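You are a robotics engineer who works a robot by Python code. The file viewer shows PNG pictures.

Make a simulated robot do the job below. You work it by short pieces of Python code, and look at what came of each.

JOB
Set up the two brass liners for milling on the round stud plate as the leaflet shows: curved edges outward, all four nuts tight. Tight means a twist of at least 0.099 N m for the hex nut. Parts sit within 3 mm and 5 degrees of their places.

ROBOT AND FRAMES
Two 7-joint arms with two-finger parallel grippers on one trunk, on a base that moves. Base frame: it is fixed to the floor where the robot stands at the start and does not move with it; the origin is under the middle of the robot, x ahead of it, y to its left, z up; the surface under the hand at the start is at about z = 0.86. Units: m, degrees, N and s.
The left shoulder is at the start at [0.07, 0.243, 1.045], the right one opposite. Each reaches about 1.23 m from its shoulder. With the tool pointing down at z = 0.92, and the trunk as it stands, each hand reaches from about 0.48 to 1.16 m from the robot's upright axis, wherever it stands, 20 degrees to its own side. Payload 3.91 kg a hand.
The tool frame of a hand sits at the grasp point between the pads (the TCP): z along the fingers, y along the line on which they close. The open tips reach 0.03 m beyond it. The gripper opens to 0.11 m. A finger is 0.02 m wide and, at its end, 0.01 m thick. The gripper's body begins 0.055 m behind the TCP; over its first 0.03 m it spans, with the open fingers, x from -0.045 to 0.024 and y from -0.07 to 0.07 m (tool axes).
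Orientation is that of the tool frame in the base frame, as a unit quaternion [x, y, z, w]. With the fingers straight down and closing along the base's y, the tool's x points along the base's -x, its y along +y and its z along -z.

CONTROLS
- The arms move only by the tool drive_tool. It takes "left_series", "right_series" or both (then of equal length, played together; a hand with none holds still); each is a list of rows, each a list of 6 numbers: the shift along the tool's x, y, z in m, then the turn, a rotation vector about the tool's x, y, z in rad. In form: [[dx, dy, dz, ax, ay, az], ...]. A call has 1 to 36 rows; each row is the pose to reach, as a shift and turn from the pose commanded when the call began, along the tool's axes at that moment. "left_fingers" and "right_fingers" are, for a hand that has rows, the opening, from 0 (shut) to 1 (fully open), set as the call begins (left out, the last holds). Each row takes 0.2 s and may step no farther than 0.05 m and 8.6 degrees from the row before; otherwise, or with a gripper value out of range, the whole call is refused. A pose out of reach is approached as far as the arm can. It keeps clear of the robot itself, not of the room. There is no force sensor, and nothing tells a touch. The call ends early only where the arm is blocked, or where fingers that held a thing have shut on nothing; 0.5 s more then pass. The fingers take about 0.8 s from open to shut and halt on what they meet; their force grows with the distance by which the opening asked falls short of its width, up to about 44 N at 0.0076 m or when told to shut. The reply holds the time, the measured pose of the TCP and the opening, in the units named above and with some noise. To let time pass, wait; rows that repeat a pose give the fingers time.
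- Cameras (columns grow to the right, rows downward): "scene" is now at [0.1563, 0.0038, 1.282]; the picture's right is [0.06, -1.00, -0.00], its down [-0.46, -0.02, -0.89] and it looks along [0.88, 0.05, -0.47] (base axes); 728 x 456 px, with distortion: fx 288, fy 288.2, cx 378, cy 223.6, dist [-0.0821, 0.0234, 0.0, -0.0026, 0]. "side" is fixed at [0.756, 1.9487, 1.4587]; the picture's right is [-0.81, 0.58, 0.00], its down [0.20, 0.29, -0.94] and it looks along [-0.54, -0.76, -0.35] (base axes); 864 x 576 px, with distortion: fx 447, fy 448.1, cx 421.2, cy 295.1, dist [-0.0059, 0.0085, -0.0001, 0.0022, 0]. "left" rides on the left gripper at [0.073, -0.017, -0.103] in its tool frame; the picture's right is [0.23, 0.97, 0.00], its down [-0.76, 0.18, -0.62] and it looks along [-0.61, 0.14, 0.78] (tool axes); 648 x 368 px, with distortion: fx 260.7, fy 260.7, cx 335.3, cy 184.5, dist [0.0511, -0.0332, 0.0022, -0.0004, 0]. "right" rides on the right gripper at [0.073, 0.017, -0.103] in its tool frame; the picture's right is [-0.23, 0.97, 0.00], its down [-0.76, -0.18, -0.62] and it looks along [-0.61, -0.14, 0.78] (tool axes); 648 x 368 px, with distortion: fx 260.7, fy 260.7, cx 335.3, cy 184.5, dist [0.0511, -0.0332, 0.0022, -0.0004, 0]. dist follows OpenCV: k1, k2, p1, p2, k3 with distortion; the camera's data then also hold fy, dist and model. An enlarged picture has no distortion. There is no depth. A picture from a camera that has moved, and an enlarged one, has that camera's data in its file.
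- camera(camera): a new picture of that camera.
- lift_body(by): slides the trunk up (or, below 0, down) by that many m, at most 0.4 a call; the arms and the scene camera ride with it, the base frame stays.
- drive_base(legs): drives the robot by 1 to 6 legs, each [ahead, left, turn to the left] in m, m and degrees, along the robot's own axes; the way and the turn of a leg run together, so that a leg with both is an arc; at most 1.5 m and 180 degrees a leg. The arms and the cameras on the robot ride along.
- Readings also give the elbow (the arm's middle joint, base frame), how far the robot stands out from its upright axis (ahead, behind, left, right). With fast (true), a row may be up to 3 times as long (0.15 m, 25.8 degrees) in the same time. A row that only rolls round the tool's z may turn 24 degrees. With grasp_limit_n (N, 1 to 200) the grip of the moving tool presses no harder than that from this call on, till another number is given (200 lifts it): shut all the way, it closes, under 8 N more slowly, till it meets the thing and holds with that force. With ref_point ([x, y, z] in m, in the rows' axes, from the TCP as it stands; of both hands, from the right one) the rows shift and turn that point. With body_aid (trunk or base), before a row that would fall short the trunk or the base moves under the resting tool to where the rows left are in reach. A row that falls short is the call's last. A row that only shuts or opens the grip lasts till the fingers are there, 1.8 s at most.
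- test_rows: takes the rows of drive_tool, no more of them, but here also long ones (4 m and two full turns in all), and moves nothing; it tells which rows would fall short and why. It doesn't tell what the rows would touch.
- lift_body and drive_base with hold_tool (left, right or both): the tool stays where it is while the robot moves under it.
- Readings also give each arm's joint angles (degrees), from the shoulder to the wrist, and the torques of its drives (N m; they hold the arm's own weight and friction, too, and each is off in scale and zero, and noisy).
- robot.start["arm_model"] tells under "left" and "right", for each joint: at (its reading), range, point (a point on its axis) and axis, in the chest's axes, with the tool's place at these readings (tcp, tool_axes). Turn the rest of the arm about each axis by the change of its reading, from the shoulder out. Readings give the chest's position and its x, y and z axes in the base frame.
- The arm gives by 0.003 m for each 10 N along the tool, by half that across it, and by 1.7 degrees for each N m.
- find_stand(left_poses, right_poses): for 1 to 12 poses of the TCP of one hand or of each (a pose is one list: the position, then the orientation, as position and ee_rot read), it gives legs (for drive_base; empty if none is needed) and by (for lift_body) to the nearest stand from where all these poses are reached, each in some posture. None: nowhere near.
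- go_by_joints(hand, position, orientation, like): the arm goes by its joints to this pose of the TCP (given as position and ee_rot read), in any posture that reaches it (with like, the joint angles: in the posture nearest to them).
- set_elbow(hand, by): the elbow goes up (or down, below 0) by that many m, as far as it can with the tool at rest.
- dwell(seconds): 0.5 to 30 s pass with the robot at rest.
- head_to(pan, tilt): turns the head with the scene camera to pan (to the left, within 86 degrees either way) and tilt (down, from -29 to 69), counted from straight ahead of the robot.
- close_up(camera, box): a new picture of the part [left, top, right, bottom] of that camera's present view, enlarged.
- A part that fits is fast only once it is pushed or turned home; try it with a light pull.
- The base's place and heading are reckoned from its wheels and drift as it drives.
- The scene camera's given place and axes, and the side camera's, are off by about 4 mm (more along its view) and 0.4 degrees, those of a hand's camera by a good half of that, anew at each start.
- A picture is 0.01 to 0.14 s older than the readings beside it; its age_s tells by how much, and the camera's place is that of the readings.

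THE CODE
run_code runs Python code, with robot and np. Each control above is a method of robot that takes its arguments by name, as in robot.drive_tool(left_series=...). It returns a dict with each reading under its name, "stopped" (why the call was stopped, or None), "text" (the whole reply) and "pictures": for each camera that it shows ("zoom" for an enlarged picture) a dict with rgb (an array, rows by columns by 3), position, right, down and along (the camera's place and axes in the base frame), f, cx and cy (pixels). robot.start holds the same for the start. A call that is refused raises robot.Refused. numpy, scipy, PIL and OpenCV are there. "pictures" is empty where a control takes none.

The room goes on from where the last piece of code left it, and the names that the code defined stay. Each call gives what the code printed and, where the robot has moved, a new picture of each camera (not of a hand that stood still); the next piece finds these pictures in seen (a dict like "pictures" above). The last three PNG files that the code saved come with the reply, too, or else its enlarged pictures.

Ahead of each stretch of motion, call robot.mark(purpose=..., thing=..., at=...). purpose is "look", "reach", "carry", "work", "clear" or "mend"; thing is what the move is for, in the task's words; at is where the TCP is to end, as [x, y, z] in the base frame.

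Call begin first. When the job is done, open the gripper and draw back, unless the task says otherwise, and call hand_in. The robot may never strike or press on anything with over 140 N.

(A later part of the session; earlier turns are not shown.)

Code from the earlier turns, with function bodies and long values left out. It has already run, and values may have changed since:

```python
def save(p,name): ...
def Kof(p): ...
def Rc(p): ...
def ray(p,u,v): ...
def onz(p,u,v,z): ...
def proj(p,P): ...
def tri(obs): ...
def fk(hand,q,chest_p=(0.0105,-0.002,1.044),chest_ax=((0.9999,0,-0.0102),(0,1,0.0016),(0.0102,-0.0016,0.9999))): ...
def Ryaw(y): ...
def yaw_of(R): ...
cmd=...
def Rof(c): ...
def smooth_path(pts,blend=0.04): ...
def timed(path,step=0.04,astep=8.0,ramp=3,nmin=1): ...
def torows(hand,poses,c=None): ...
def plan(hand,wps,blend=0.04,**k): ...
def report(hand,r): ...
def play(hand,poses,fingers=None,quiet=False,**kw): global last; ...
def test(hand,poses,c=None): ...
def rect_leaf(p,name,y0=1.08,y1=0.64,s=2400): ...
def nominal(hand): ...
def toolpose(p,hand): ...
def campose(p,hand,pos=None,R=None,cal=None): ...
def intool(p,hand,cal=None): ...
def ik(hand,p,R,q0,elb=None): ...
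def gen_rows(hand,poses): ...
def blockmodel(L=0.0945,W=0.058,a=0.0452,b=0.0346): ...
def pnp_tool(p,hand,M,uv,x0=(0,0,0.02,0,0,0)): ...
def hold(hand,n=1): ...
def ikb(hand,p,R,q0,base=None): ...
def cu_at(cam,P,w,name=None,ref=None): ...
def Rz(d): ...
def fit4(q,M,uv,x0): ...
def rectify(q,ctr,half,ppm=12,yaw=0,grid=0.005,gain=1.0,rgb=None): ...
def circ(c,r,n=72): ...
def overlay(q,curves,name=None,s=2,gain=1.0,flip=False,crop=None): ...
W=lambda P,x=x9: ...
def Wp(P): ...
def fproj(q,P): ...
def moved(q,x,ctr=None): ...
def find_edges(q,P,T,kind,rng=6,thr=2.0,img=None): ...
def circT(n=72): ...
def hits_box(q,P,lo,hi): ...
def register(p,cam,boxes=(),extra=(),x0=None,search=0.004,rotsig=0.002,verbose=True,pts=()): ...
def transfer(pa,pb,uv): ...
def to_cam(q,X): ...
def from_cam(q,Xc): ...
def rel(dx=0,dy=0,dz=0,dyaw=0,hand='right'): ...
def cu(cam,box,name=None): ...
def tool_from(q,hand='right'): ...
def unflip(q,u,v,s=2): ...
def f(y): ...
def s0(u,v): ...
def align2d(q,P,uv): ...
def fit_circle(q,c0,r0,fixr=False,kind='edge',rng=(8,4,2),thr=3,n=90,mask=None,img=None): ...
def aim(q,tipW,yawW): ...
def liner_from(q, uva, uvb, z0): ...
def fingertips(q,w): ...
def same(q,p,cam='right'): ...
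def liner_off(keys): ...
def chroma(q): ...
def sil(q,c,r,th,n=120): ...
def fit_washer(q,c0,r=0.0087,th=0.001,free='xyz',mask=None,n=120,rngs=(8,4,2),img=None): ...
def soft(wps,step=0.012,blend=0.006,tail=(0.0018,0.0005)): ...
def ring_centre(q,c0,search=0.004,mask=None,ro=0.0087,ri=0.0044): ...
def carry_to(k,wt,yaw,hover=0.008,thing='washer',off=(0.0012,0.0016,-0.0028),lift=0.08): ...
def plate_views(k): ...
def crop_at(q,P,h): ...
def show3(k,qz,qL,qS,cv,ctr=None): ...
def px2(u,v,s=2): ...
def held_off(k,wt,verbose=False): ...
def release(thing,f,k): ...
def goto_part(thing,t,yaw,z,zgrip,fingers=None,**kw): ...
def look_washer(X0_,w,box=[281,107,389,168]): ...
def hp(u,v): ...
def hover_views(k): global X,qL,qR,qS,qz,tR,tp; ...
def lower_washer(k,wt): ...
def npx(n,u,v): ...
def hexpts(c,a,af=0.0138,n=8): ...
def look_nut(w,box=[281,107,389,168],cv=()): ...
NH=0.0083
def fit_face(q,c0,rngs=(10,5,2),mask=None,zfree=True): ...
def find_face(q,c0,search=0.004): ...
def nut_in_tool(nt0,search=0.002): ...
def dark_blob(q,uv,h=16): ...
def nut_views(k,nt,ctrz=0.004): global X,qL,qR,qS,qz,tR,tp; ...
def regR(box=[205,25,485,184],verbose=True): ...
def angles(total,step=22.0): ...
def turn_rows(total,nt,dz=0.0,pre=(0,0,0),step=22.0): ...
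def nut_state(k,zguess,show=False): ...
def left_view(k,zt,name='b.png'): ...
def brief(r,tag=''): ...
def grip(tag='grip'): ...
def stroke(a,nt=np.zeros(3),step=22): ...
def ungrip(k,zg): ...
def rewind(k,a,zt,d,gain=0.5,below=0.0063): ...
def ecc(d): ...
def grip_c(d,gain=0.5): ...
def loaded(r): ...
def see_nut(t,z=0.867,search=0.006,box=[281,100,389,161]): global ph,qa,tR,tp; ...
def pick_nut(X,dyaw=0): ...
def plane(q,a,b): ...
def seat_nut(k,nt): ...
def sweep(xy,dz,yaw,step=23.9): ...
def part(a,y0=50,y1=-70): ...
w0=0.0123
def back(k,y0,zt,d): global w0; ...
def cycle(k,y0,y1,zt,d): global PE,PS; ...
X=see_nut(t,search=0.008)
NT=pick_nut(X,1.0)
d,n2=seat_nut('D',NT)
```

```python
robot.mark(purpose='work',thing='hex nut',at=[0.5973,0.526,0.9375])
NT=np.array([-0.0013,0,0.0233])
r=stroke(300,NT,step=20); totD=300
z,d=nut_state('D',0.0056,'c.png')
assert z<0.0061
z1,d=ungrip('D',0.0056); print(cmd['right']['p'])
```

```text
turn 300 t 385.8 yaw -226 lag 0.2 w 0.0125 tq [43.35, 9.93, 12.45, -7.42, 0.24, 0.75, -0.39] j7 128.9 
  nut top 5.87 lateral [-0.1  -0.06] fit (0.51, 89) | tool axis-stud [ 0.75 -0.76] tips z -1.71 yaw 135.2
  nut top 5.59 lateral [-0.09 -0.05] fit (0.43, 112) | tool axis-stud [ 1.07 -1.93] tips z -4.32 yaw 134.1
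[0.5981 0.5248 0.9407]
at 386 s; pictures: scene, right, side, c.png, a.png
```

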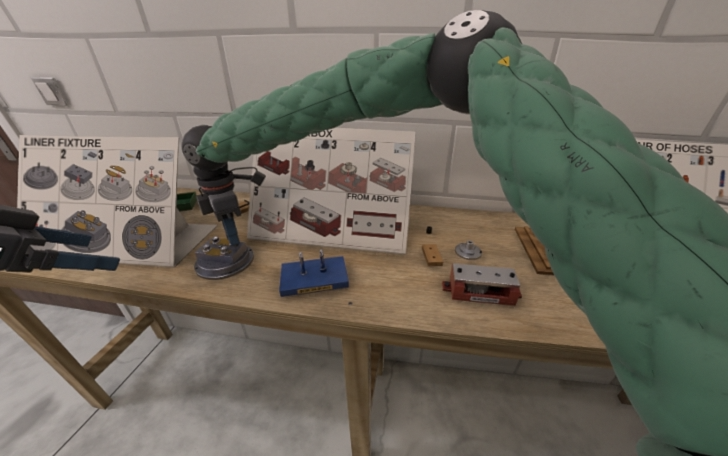

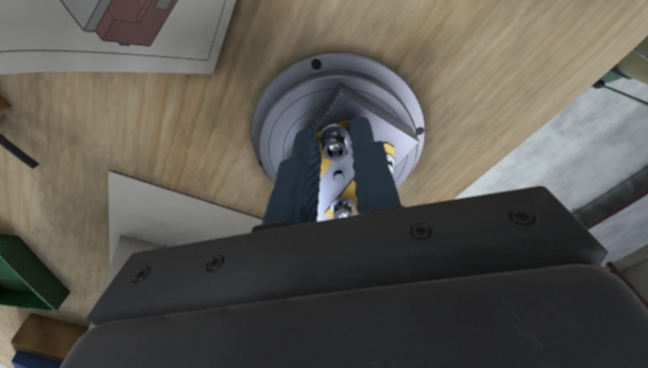

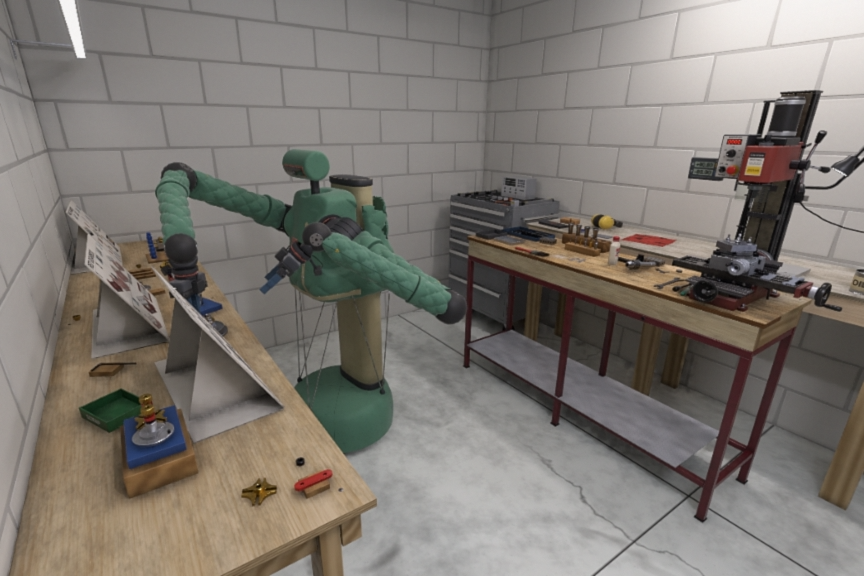

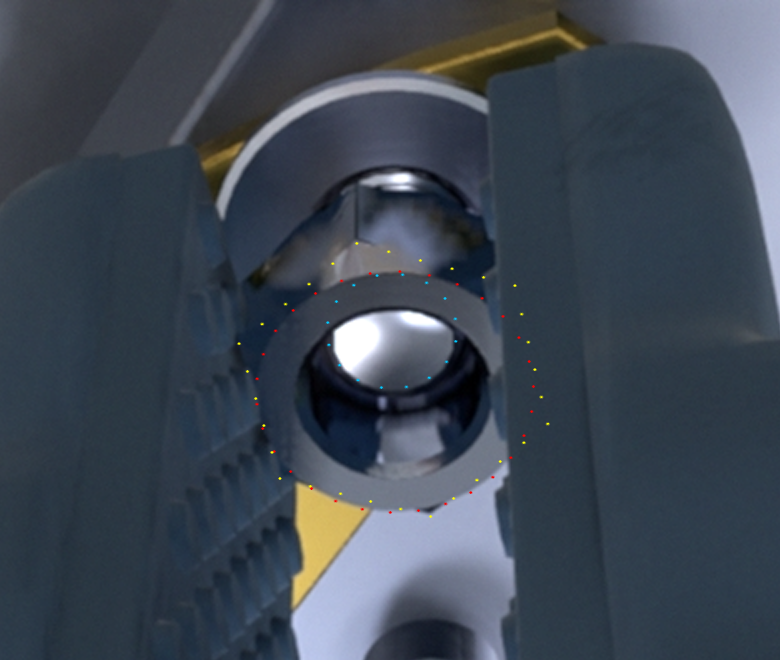

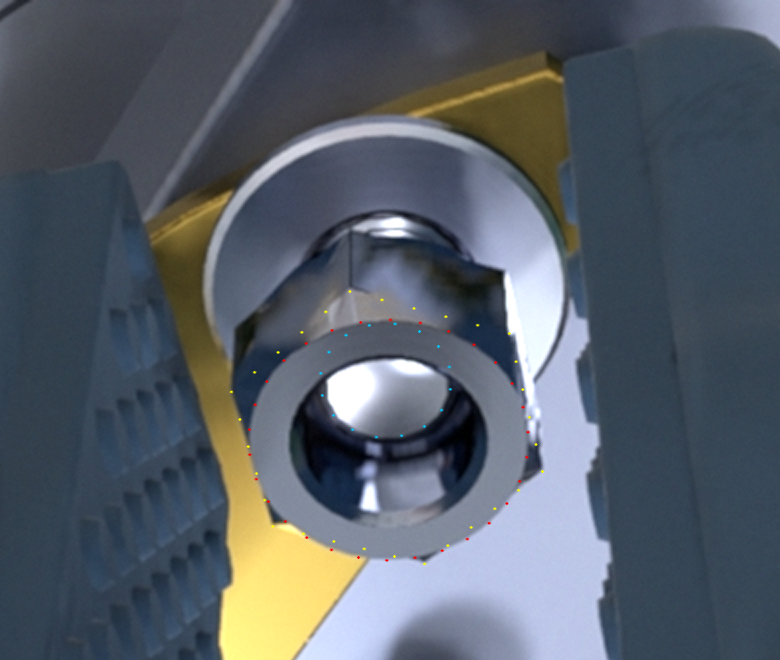

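```python
PS=np.array([0.5972,0.5261]); PE=np.array([0.5973,0.5263])
def back(k,y0,zt,d):
    global w0
    want=max(zt-0.0063,-0.0055); e=want-(d[2]-0.004); dz=e*(0.85 if abs(e)>0.0015 else 0.5)
    ps=sweep(PS,dz,y0)
    if np.hypot(*d[:2])>0.0012:
        f=(ps[:,3]-cmd['right']['yaw'])/(y0-cmd['right']['yaw']); ps[:,:2]=PE+(PS-PE)*f[:,None]
    r=play('right',ps,quiet=True); assert not r['stopped']
    z2,d2=nut_state(k,zt,'c.png'); assert np.hypot(*d2[:2])<0.0025
    r,_=grip_c(d2 if np.hypot(*d2[:2])>0.001 else d2*0); w0=r['right_width']; return d2
for i in range(2):
    r,z1,d=cycle('D',74,-226,z1,d); totD+=300
    assert z1 is not None
print(totD,cmd['right']['p'],PS,PE)
```

```text
nut top 5.65 lateral [-0.08  0.05] fit (0.33, 119) | tool axis-stud [-0.21 -0.17] tips z 0.52 yaw 73.5
grip t 390.3 yaw 74 lag 0.2 w 0.0125 tq [49.13, 2.53, 19.53, -2.21, 0.04, 0.12, -0.26] j7 -163.0 
turn t 393.7 yaw -226 lag 0.2 w 0.0122 tq [46.65, 9.9, 16.01, -9.86, 0.24, 0.15, -0.33] j7 129.2 
  nut top 4.57 lateral [-0.07 -0.04] fit (0.46, 109) | tool axis-stud [-0.    0.18] tips z -0.95 yaw 134.3
  nut top 4.61 lateral [-0.14  0.08] fit (0.37, 116) | tool axis-stud [ 0.06 -0.32] tips z -1.12 yaw 74.1
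grip t 398.6 yaw 74 lag 0.2 w 0.0122 tq [49.78, 1.98, 19.7, -2.98, 0.1, 0.18, -0.32] j7 -163.2 
turn t 402.0 yaw -226 lag -0.1 w 0.0122 tq [46.96, 10.54, 15.92, -9.41, 0.01, -0.07, -0.36] j7 129.6 
  nut top 3.53 lateral [-0.07 -0.04] fit (0.51, 109) | tool axis-stud [-0.03  0.28] tips z -2.02 yaw 134.2
900 [0.5973 0.5262 0.9413] [0.5973 0.5263] [0.5973 0.5261]
at 403 s; pictures: scene, side, c.png, a.png
```

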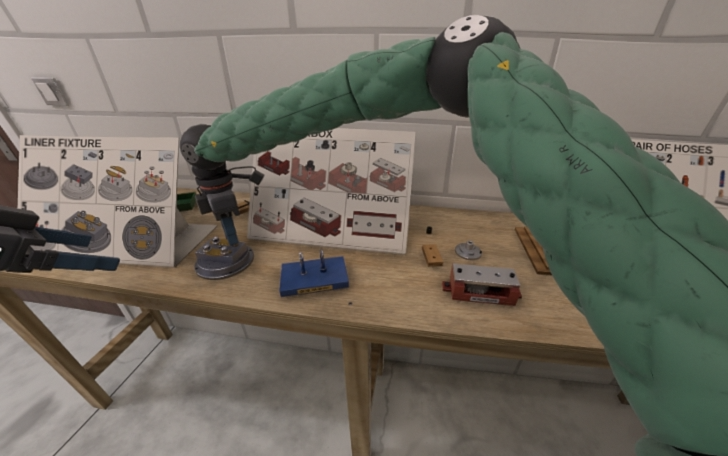

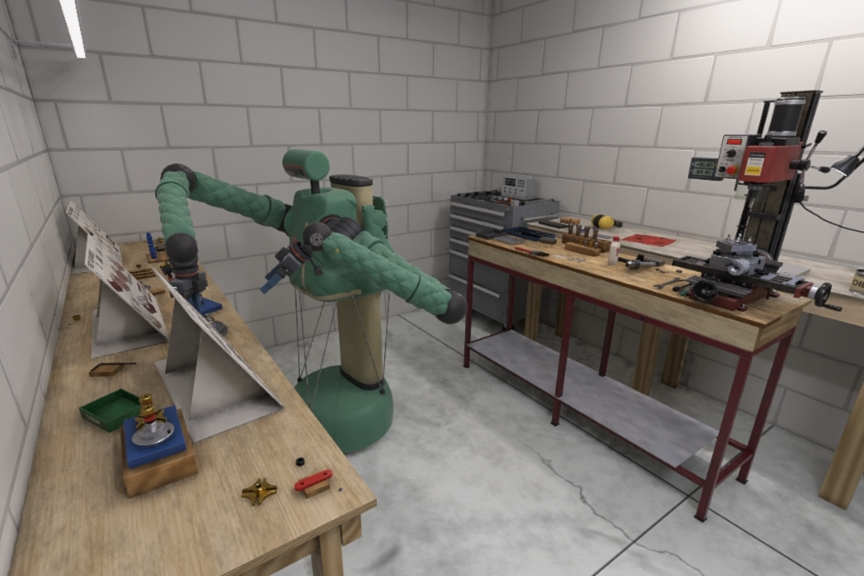

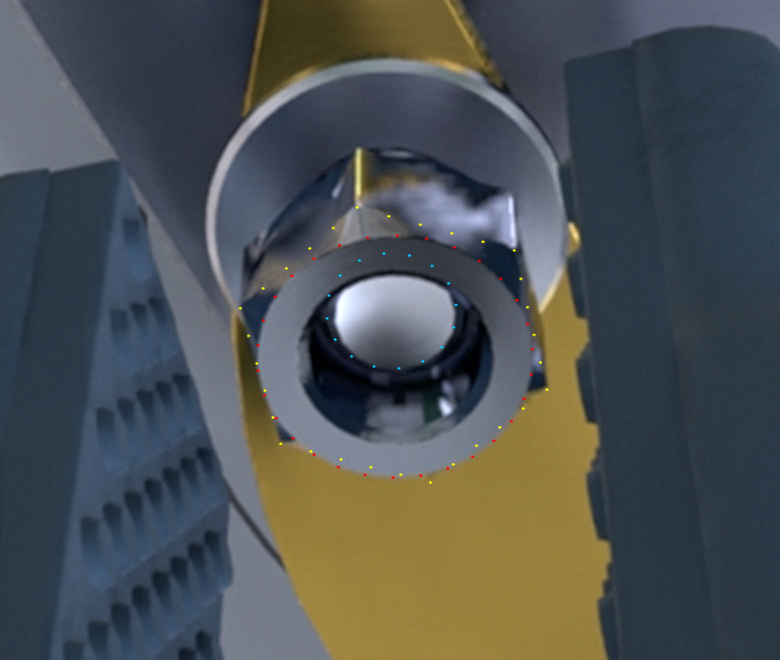

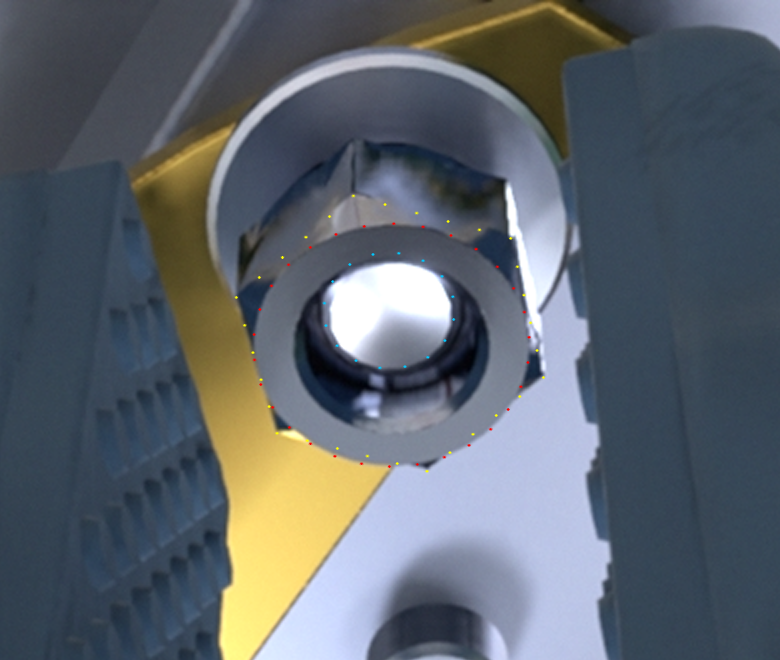

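```python
for i in range(2):
    r,z1,d=cycle('D',74,-226,z1,d); totD+=300
    assert z1 is not None
print(totD,cmd['right']['p'],PS,PE)
d2=back('D',74,z1,d)
a0=float(np.clip((z1-0.0004)/0.00125*360-15,200,292))
for a in [a0,14,10]:
    r=part(a,74,-226); totD+=a
    if loaded(r): print('loaded at',totD); break
z,d=nut_state('D',0.0004,'a.png')
```

```text
nut top 3.54 lateral [-0.12  0.07] fit (0.37, 117) | tool axis-stud [-0.31 -0.22] tips z -2.45 yaw 73.3
grip t 407.0 yaw 74 lag 0.3 w 0.0121 tq [47.82, 1.7, 18.32, -2.72, 0.15, 0.28, -0.37] j7 -163.2 
turn t 410.3 yaw -226 lag -0.1 w 0.0121 tq [46.79, 9.83, 15.85, -9.23, 0.17, 0.24, -0.4] j7 129.9 
  nut top 2.50 lateral [-0.1  -0.06] fit (0.49, 110) | tool axis-stud [0.19 0.  ] tips z -3.48 yaw 134.2
  nut top 2.55 lateral [-0.08  0.04] fit (0.38, 117) | tool axis-stud [-0.29  0.02] tips z -3.88 yaw 73.2
grip t 415.3 yaw 74 lag -0.2 w 0.0122 tq [50.26, 1.69, 19.4, -2.79, -0.09, 0.21, -0.33] j7 -162.7 
turn t 418.8 yaw -226 lag -0.4 w 0.0122 tq [46.78, 8.09, 16.55, -7.17, 0.69, 0.28, -0.27] j7 130.8 
  nut top 1.42 lateral [-0.08 -0.05] fit (0.47, 106) | tool axis-stud [-0.27  0.39] tips z -5.53 yaw 134.0
1500 [0.5972 0.5261 0.9387] [0.5975 0.5264] [0.5973 0.526 ]
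  nut top 1.55 lateral [-0.11  0.06] fit (0.46, 117) | tool axis-stud [ 0.53 -0.43] tips z -4.62 yaw 73.7
grip t 424.2 yaw 74 lag 0.3 w 0.0122 tq [48.55, 2.09, 18.04, -2.96, -0.02, 0.45, -0.33] j7 -163.0 
turn 279 t 427.5 yaw -205 lag -0.2 w 0.0122 tq [45.47, 6.42, 15.62, -5.62, 0.72, 0.59, -0.35] j7 111.3 
turn 14 t 428.2 yaw -219 lag -0.2 w 0.0122 tq [46.49, 8.83, 16.39, -8.42, 0.22, 0.61, -0.38] j7 124.4 
turn 10 t 429.0 yaw -229 lag 0.3 w 0.0122 tq [47.25, 10.97, 16.11, -9.52, 0.02, 0.27, -0.25] j7 133.2 
  nut top 0.48 lateral [-0.1  -0.06] fit (0.62, 85) | tool axis-stud [ 0.03 -0.04] tips z -5.57 yaw 131.7
at 429 s; pictures: scene, right, side, c.png, a.png
```

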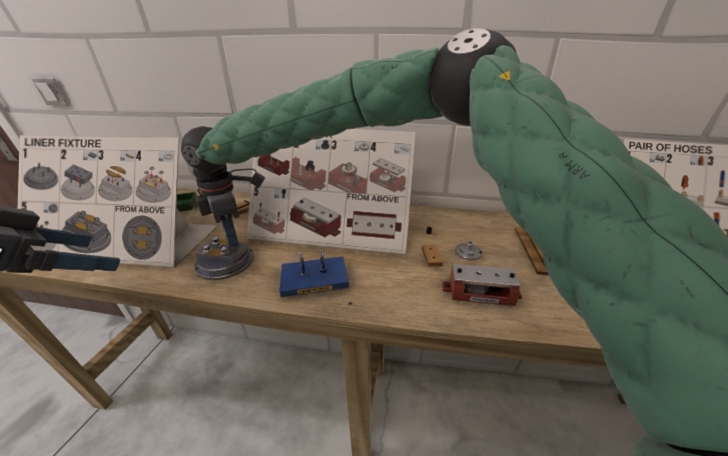

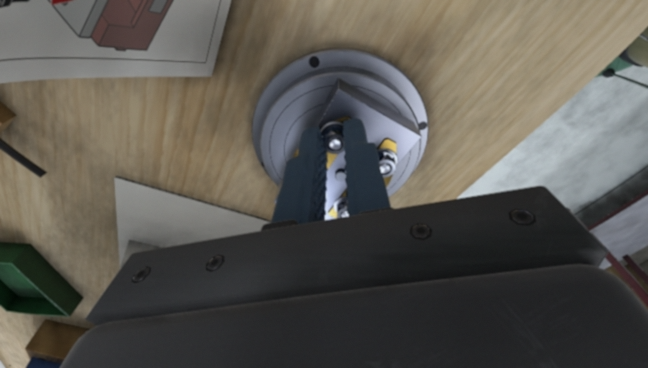

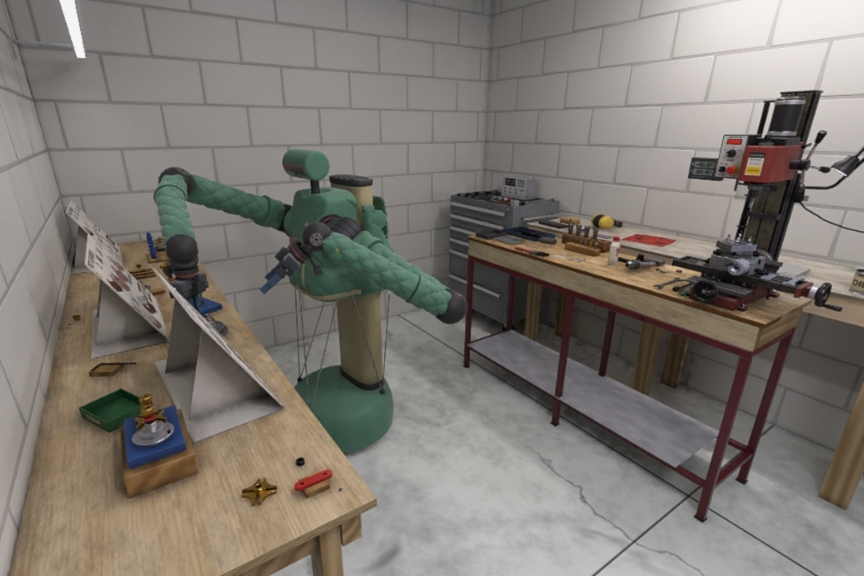

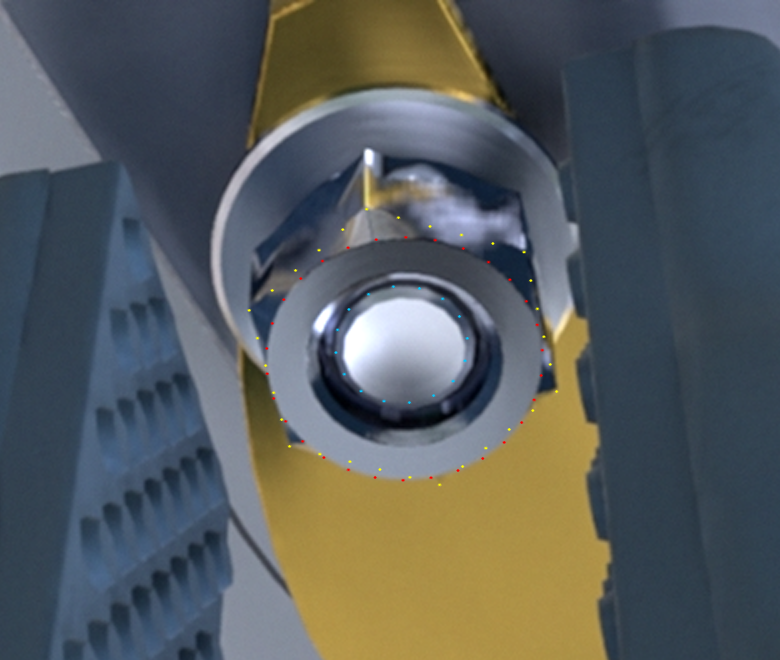

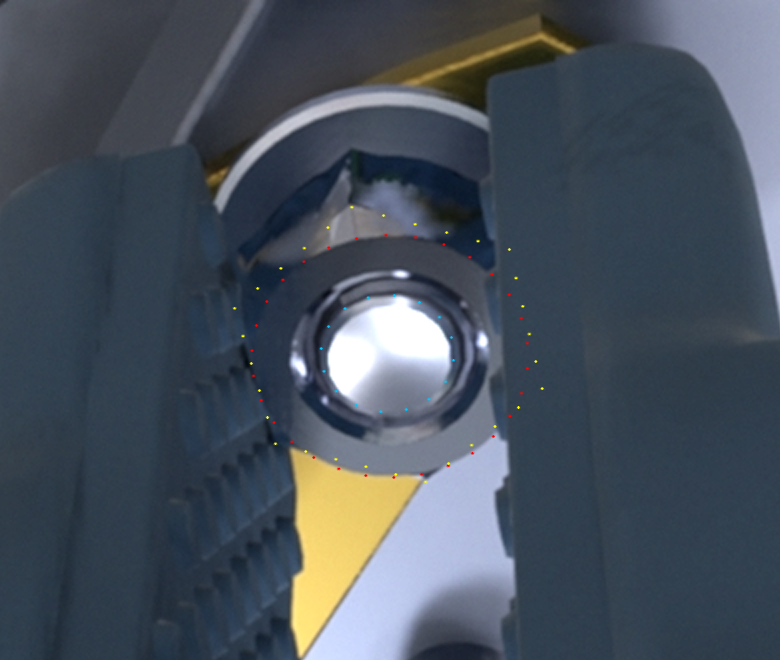

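```python
for a in [12,9]:
    r=part(a,74,-226); totD+=a
    if r['right_width']>w0+0.0004: break
z,d=nut_state('D',0.0003,'a.png')
```

```text
turn 12 t 429.8 yaw -241 lag 0.4 w 0.0123 tq [47.38, 10.54, 15.13, -9.67, 0.06, 0.25, -0.26] j7 144.3 
turn 9 t 430.4 yaw -250 lag 0.5 w 0.0125 tq [47.39, 10.63, 15.46, -9.91, 0.17, 0.16, -0.17] j7 152.8 
  nut top 0.54 lateral [-0.1  -0.02] fit (0.48, 91) | tool axis-stud [-0.02  0.03] tips z -5.58 yaw 112.1
at 430 s; pictures: scene, right, side, a.png
```

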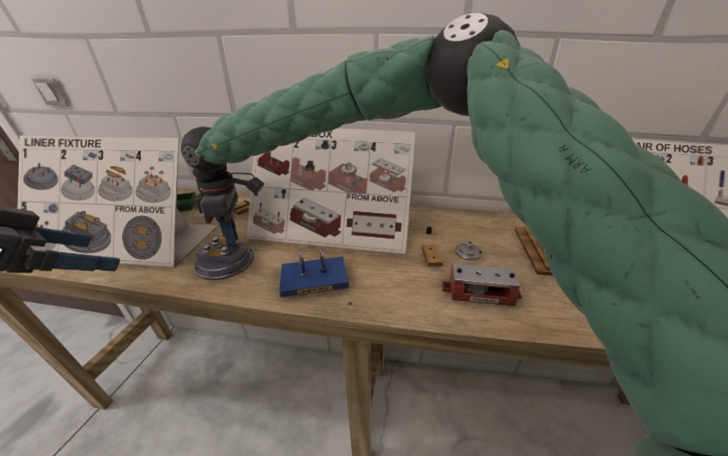

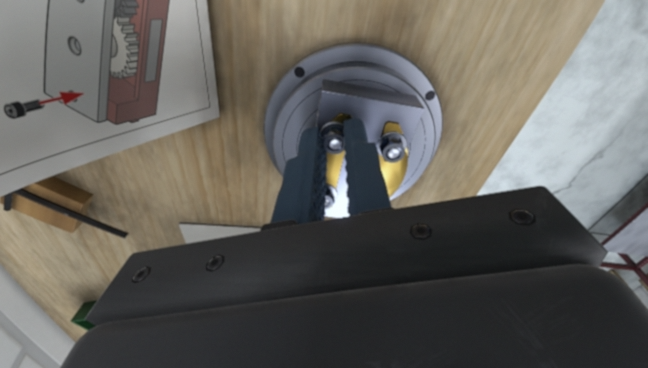

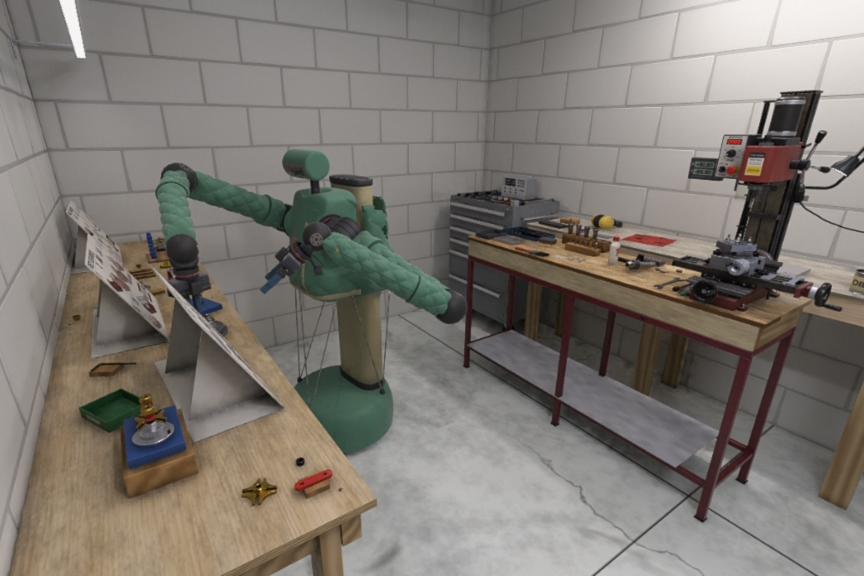

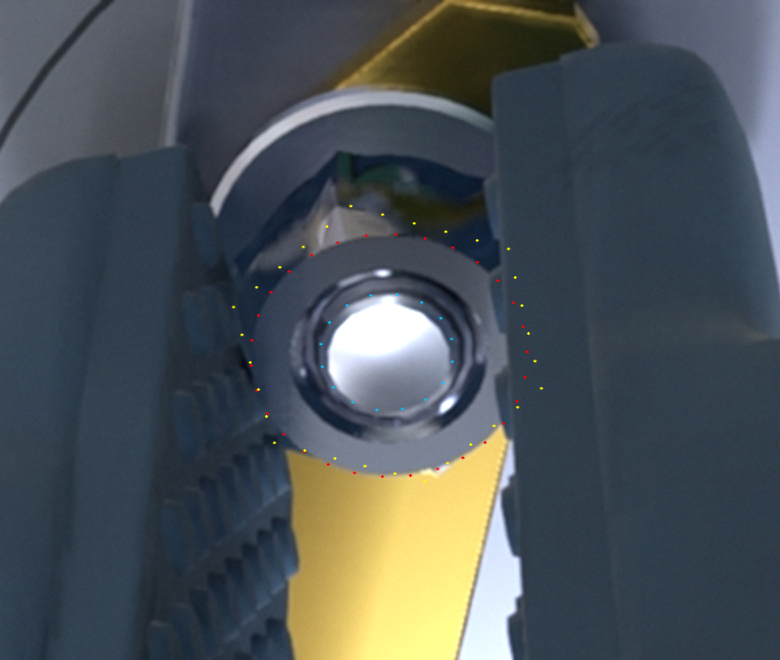

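```python
r=part(6,74,-226); totD+=6
z,d=nut_state('D',0.0003,'a.png')
rr=[robot.camera(camera='left') for i in range(3)]
print([x.get('right_joint torques') for x in rr],[x.get('time') for x in rr])
```

```text
turn 6 t 430.9 yaw -256 lag 0.6 w 0.0132 tq [46.71, 11.15, 14.74, -9.72, 0.28, 0.27, -0.07] j7 158.1 
  nut top 0.46 lateral [-0.2  -0.01] fit (0.56, 99) | tool axis-stud [-0.13 -0.09] tips z -5.48 yaw 105.4
[None, None, None] [None, None, None]
at 431 s; pictures: scene, right, side, a.png
```

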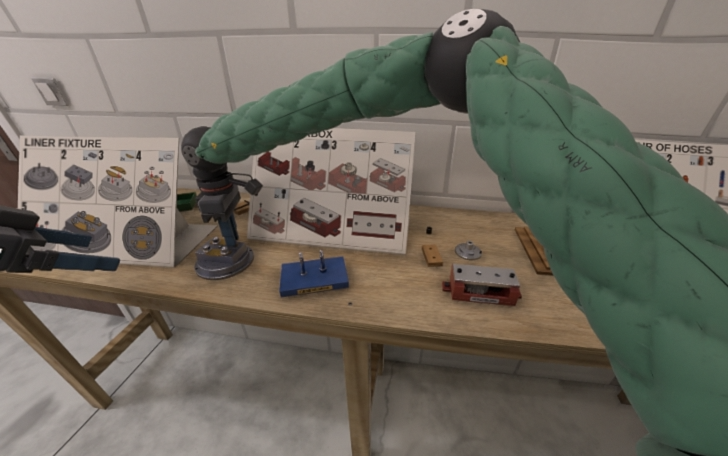

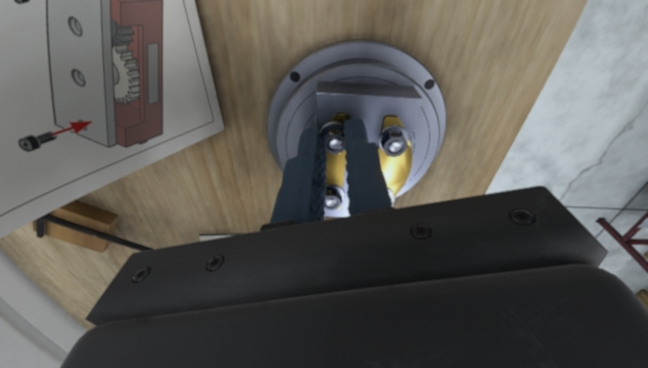

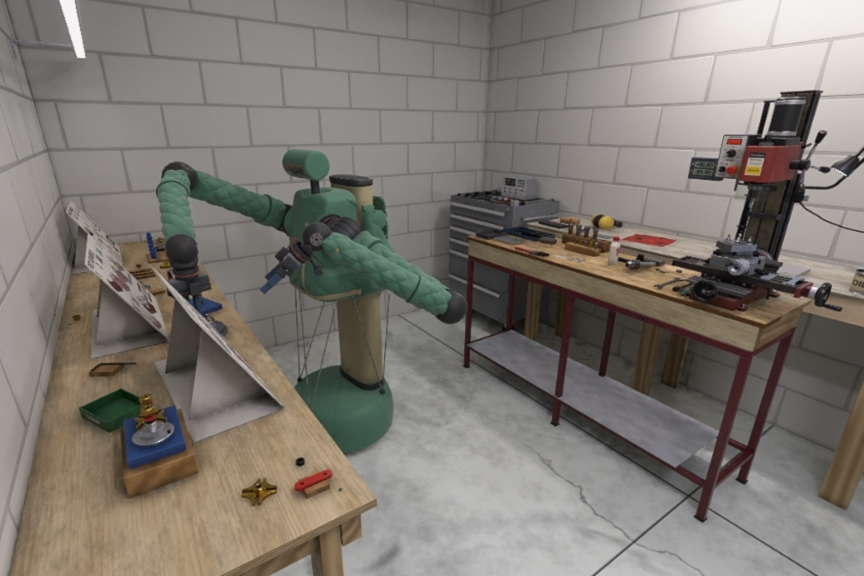

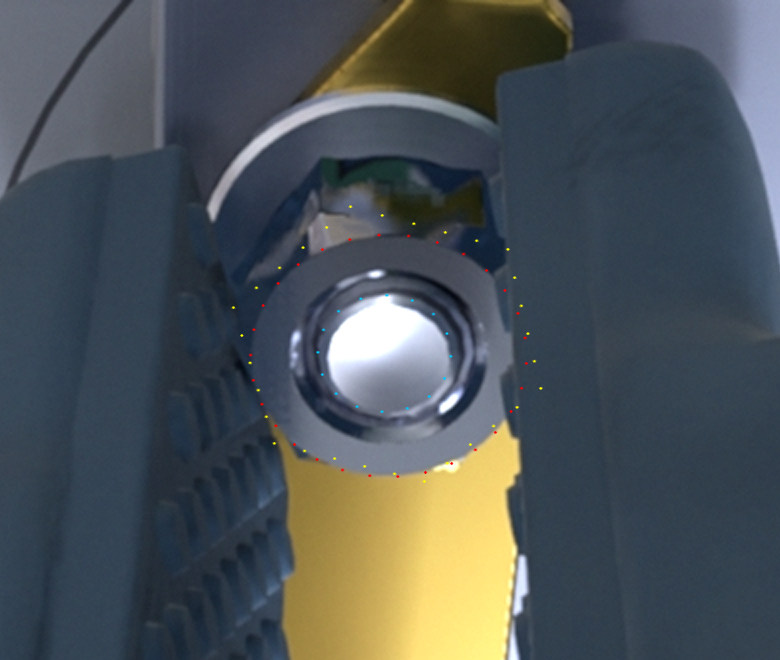

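```python
c=cmd['right']; end=[0.50,0.30,1.06]
robot.mark(purpose='clear',thing='hex nut',at=end)
r=play('right',hold('right'),fingers=0.21,quiet=True); brief(r,'open'); assert r['right_width']>0.02
z,d=nut_state('D',0.0003)
y=c['yaw']
ps=plan('right',[[c['p'][0],c['p'][1],0.995,y]],step=0.03)
r=play('right',ps,quiet=True); assert not r['stopped']
qtop=cu_at('right',[0.5815,0.55,0.905],200,'a.png')
ps=plan('right',[end+[y]],step=0.046)
tt=robot.test_rows(right_series=torows('right',ps)); print(tt['text']); assert 'every row' in tt['text']
r=play('right',ps,fingers=1.0)
qL=cu_at('left',[0.5815,0.55,0.893],150,'b.png')
from PIL import Image
Image.fromarray(qL['rgb'][::-1,::-1]).resize((1296,736),Image.LANCZOS).save('b.png')
qS=cu('scene',[10,130,270,290],'c.png')
```

```text
open t 431.6 yaw -256 lag 0.1 w 0.0234 tq [46.56, 10.46, 14.7, -9.96, 0.1, 0.26, -0.28] j7 158.6 
  nut top 0.40 lateral [-0.15 -0.  ] fit (0.34, 117) | tool axis-stud [-0.04  0.11] tips z -5.21 yaw 104.2
every row is in reach
t 434.9 stop None | pos [0.5005 0.2996 1.0614] err mm [ 0.5 -0.4  1.4] yaw 104.1 (-255.9) z [ 0.0047 -0.0037 -1.    ] w 0.1099
   q [133.4, 14.0, -111.6, 111.2, -52.3, 69.6, 165.0] tq [37.92, 3.34, 14.5, -10.66, 0.15, 0.3, -0.3] elb [0.455, -0.1806, 1.41] chest [-0.0438, 0.1045, 1.0495]
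at 435 s; pictures: scene, right, side, a.png, b.png, c.png
```

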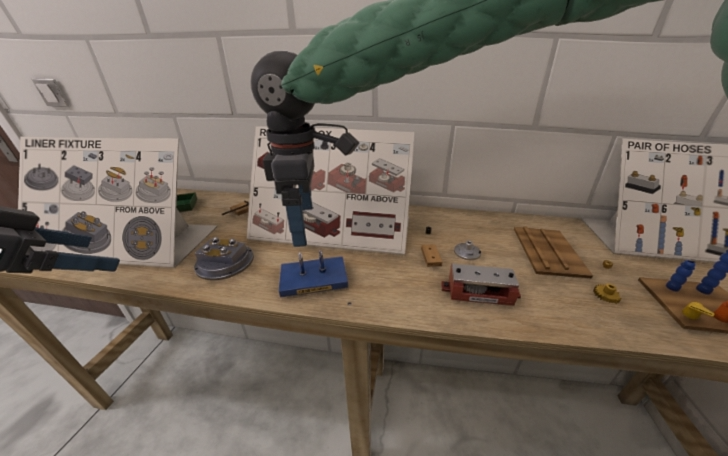

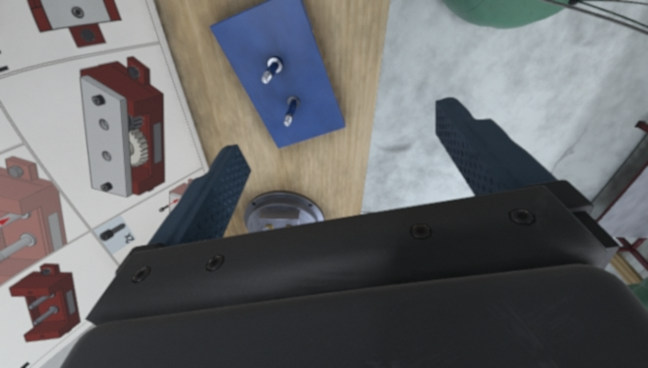

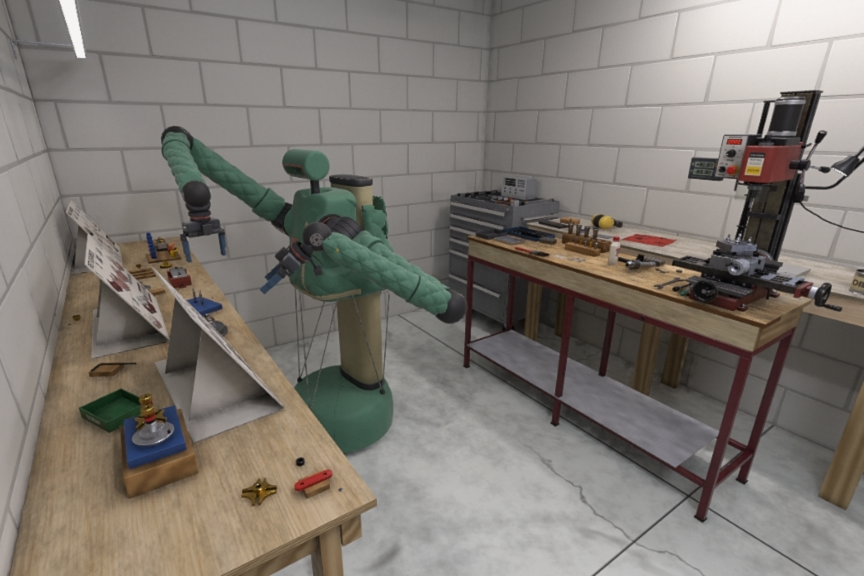

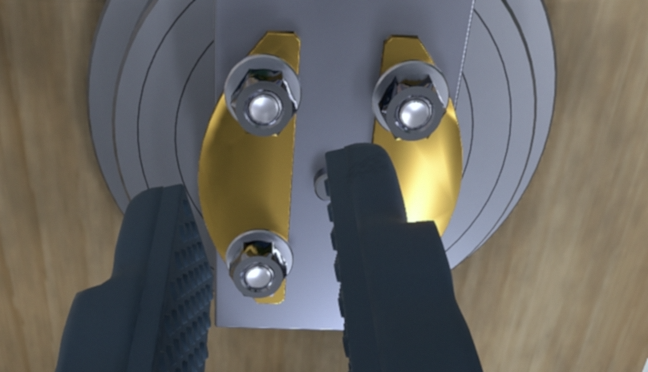

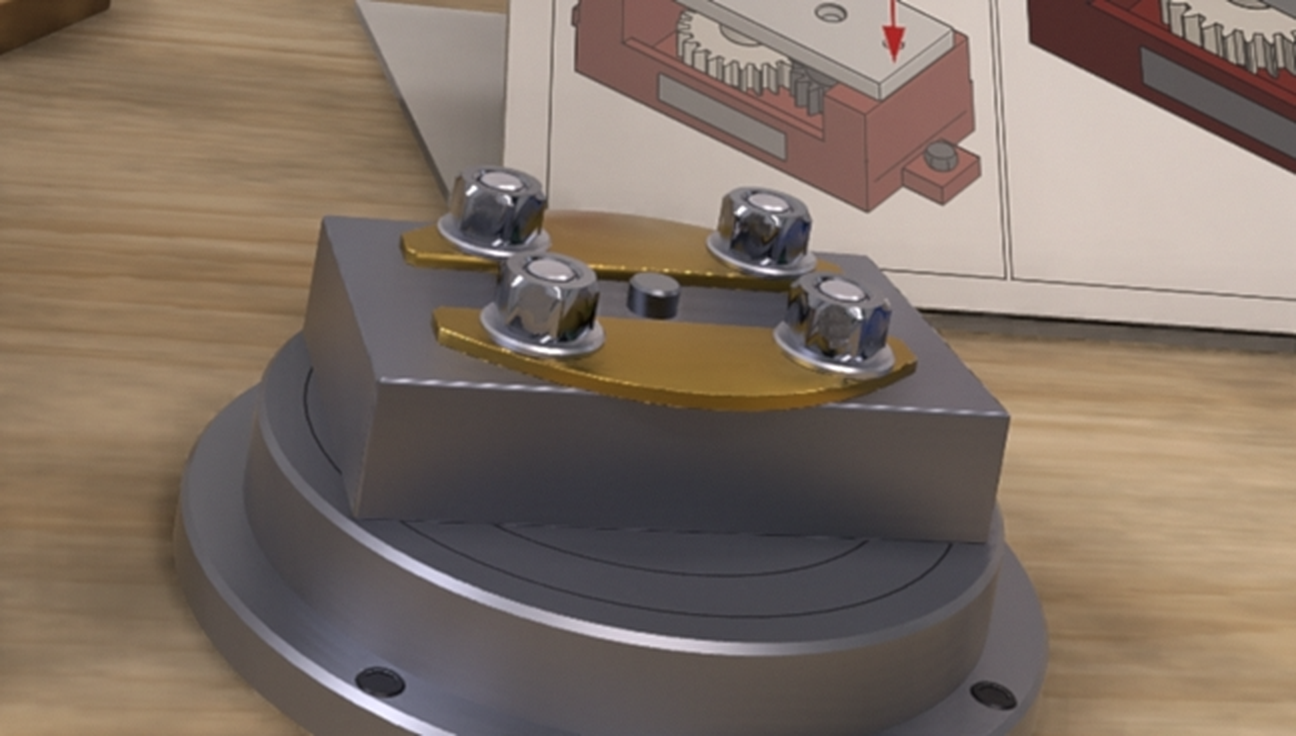

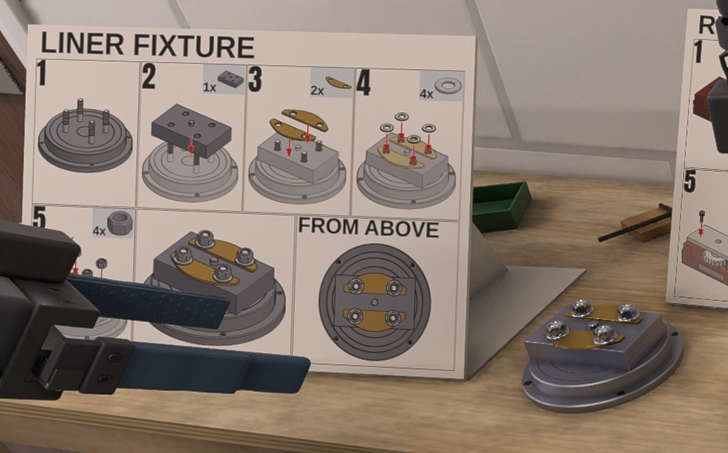

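```python
a=robot.start['pictures']['side']['rgb']; b=robot.camera(camera='side')['pictures']['side']['rgb']
cr=lambda im: np.array(Image.fromarray(im[190:520,40:380]).resize((850,825),Image.LANCZOS))
Image.fromarray(np.hstack([cr(a),cr(b)])).save('a.png')
Image.fromarray(robot.start['pictures']['scene']['rgb']).resize((1456,912),Image.LANCZOS).save('b.png')
Image.fromarray(robot.camera(camera='scene')['pictures']['scene']['rgb']).resize((1456,912),Image.LANCZOS).save('c.png')
```

```text
at 435 s; pictures: a.png, b.png, c.png
```

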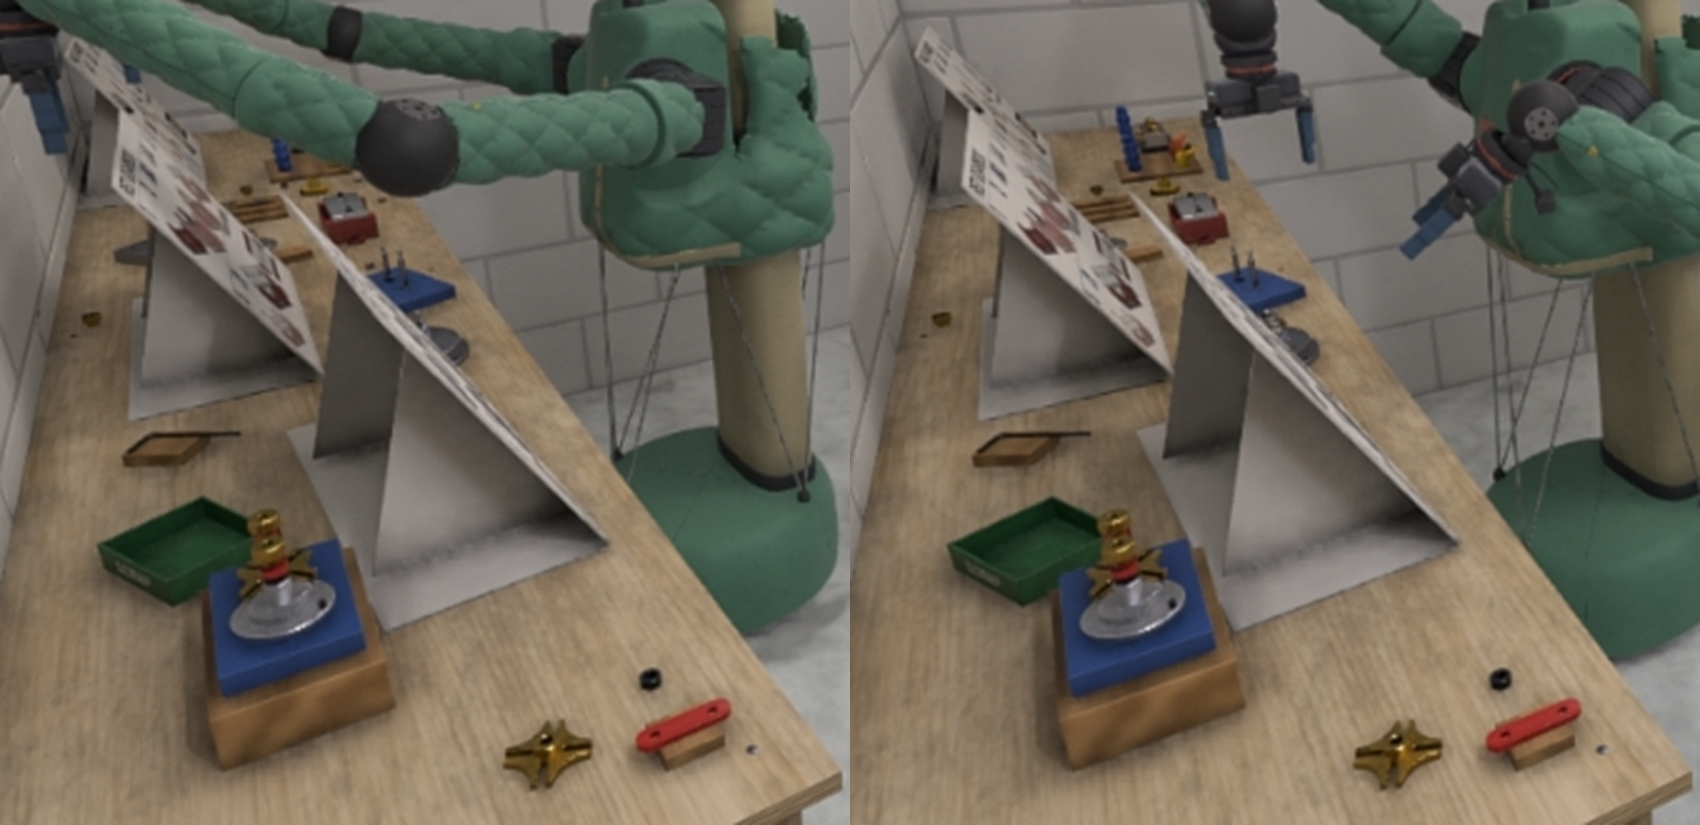

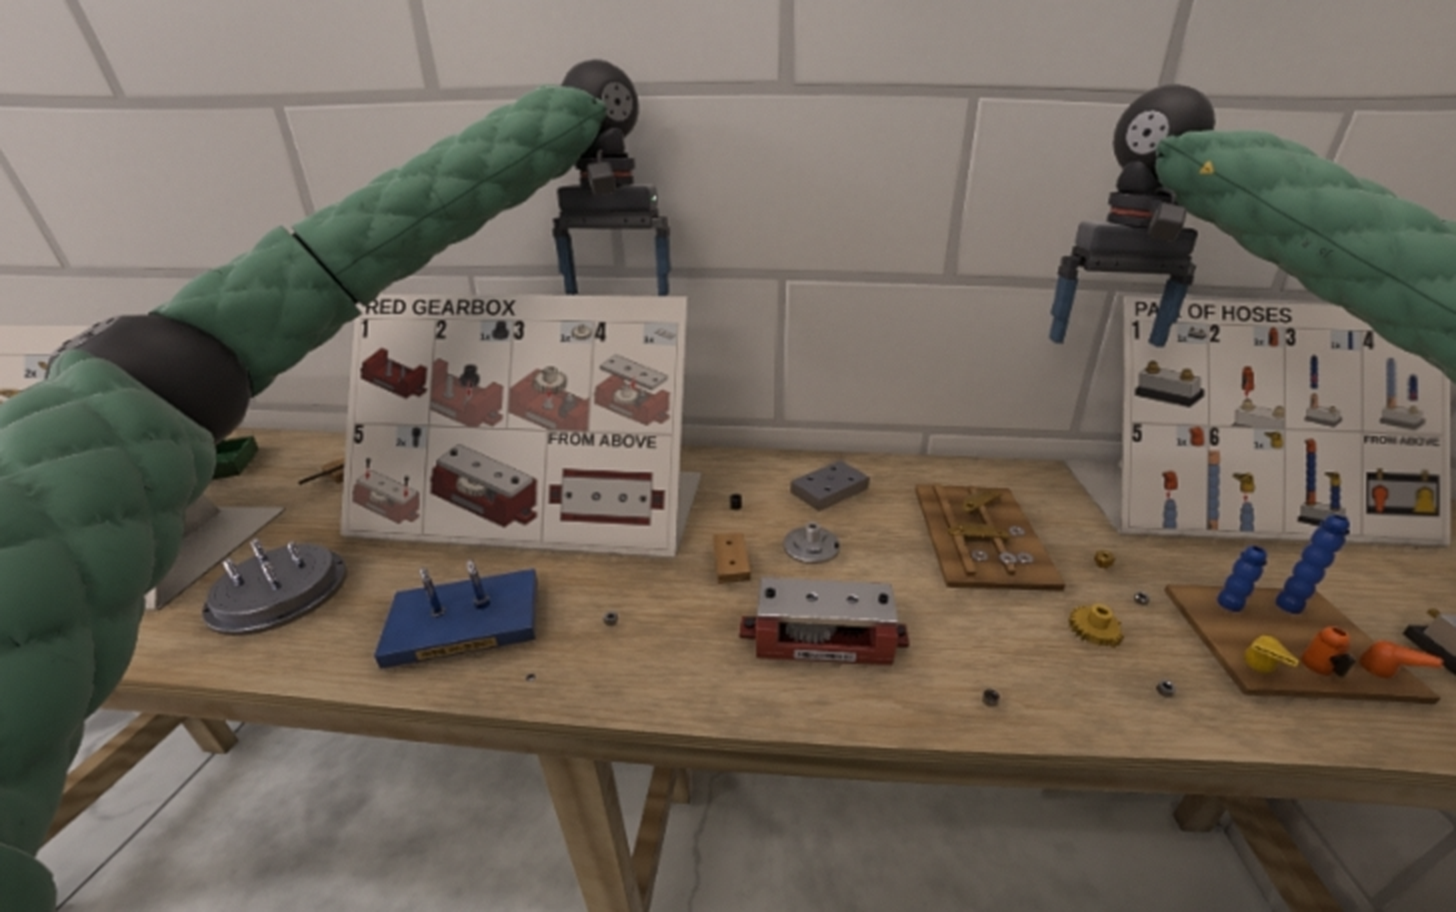

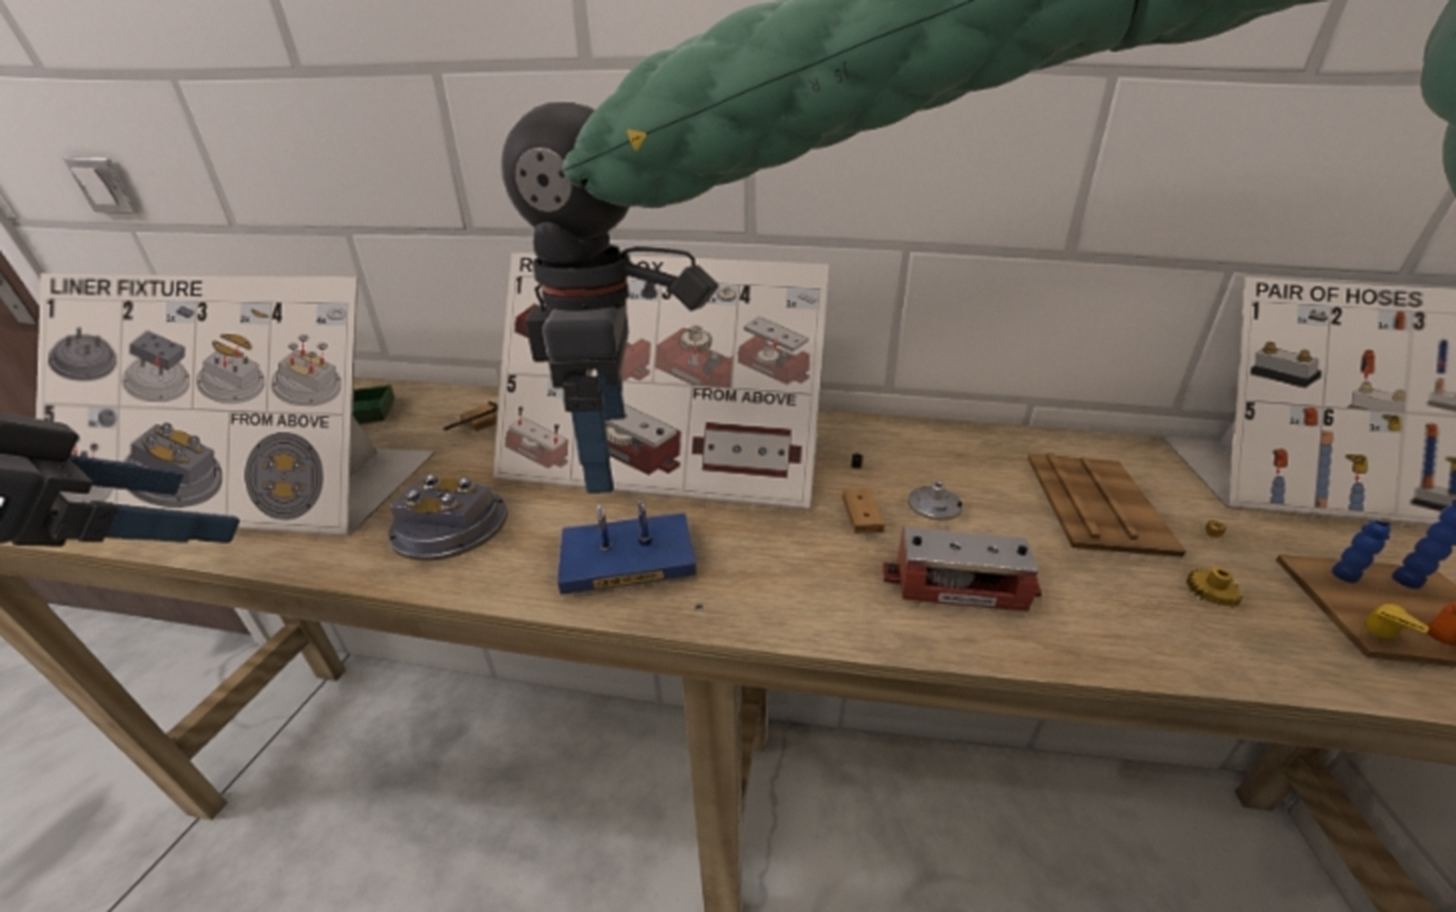

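Request:
hand_in()

```text
Handed in.
```

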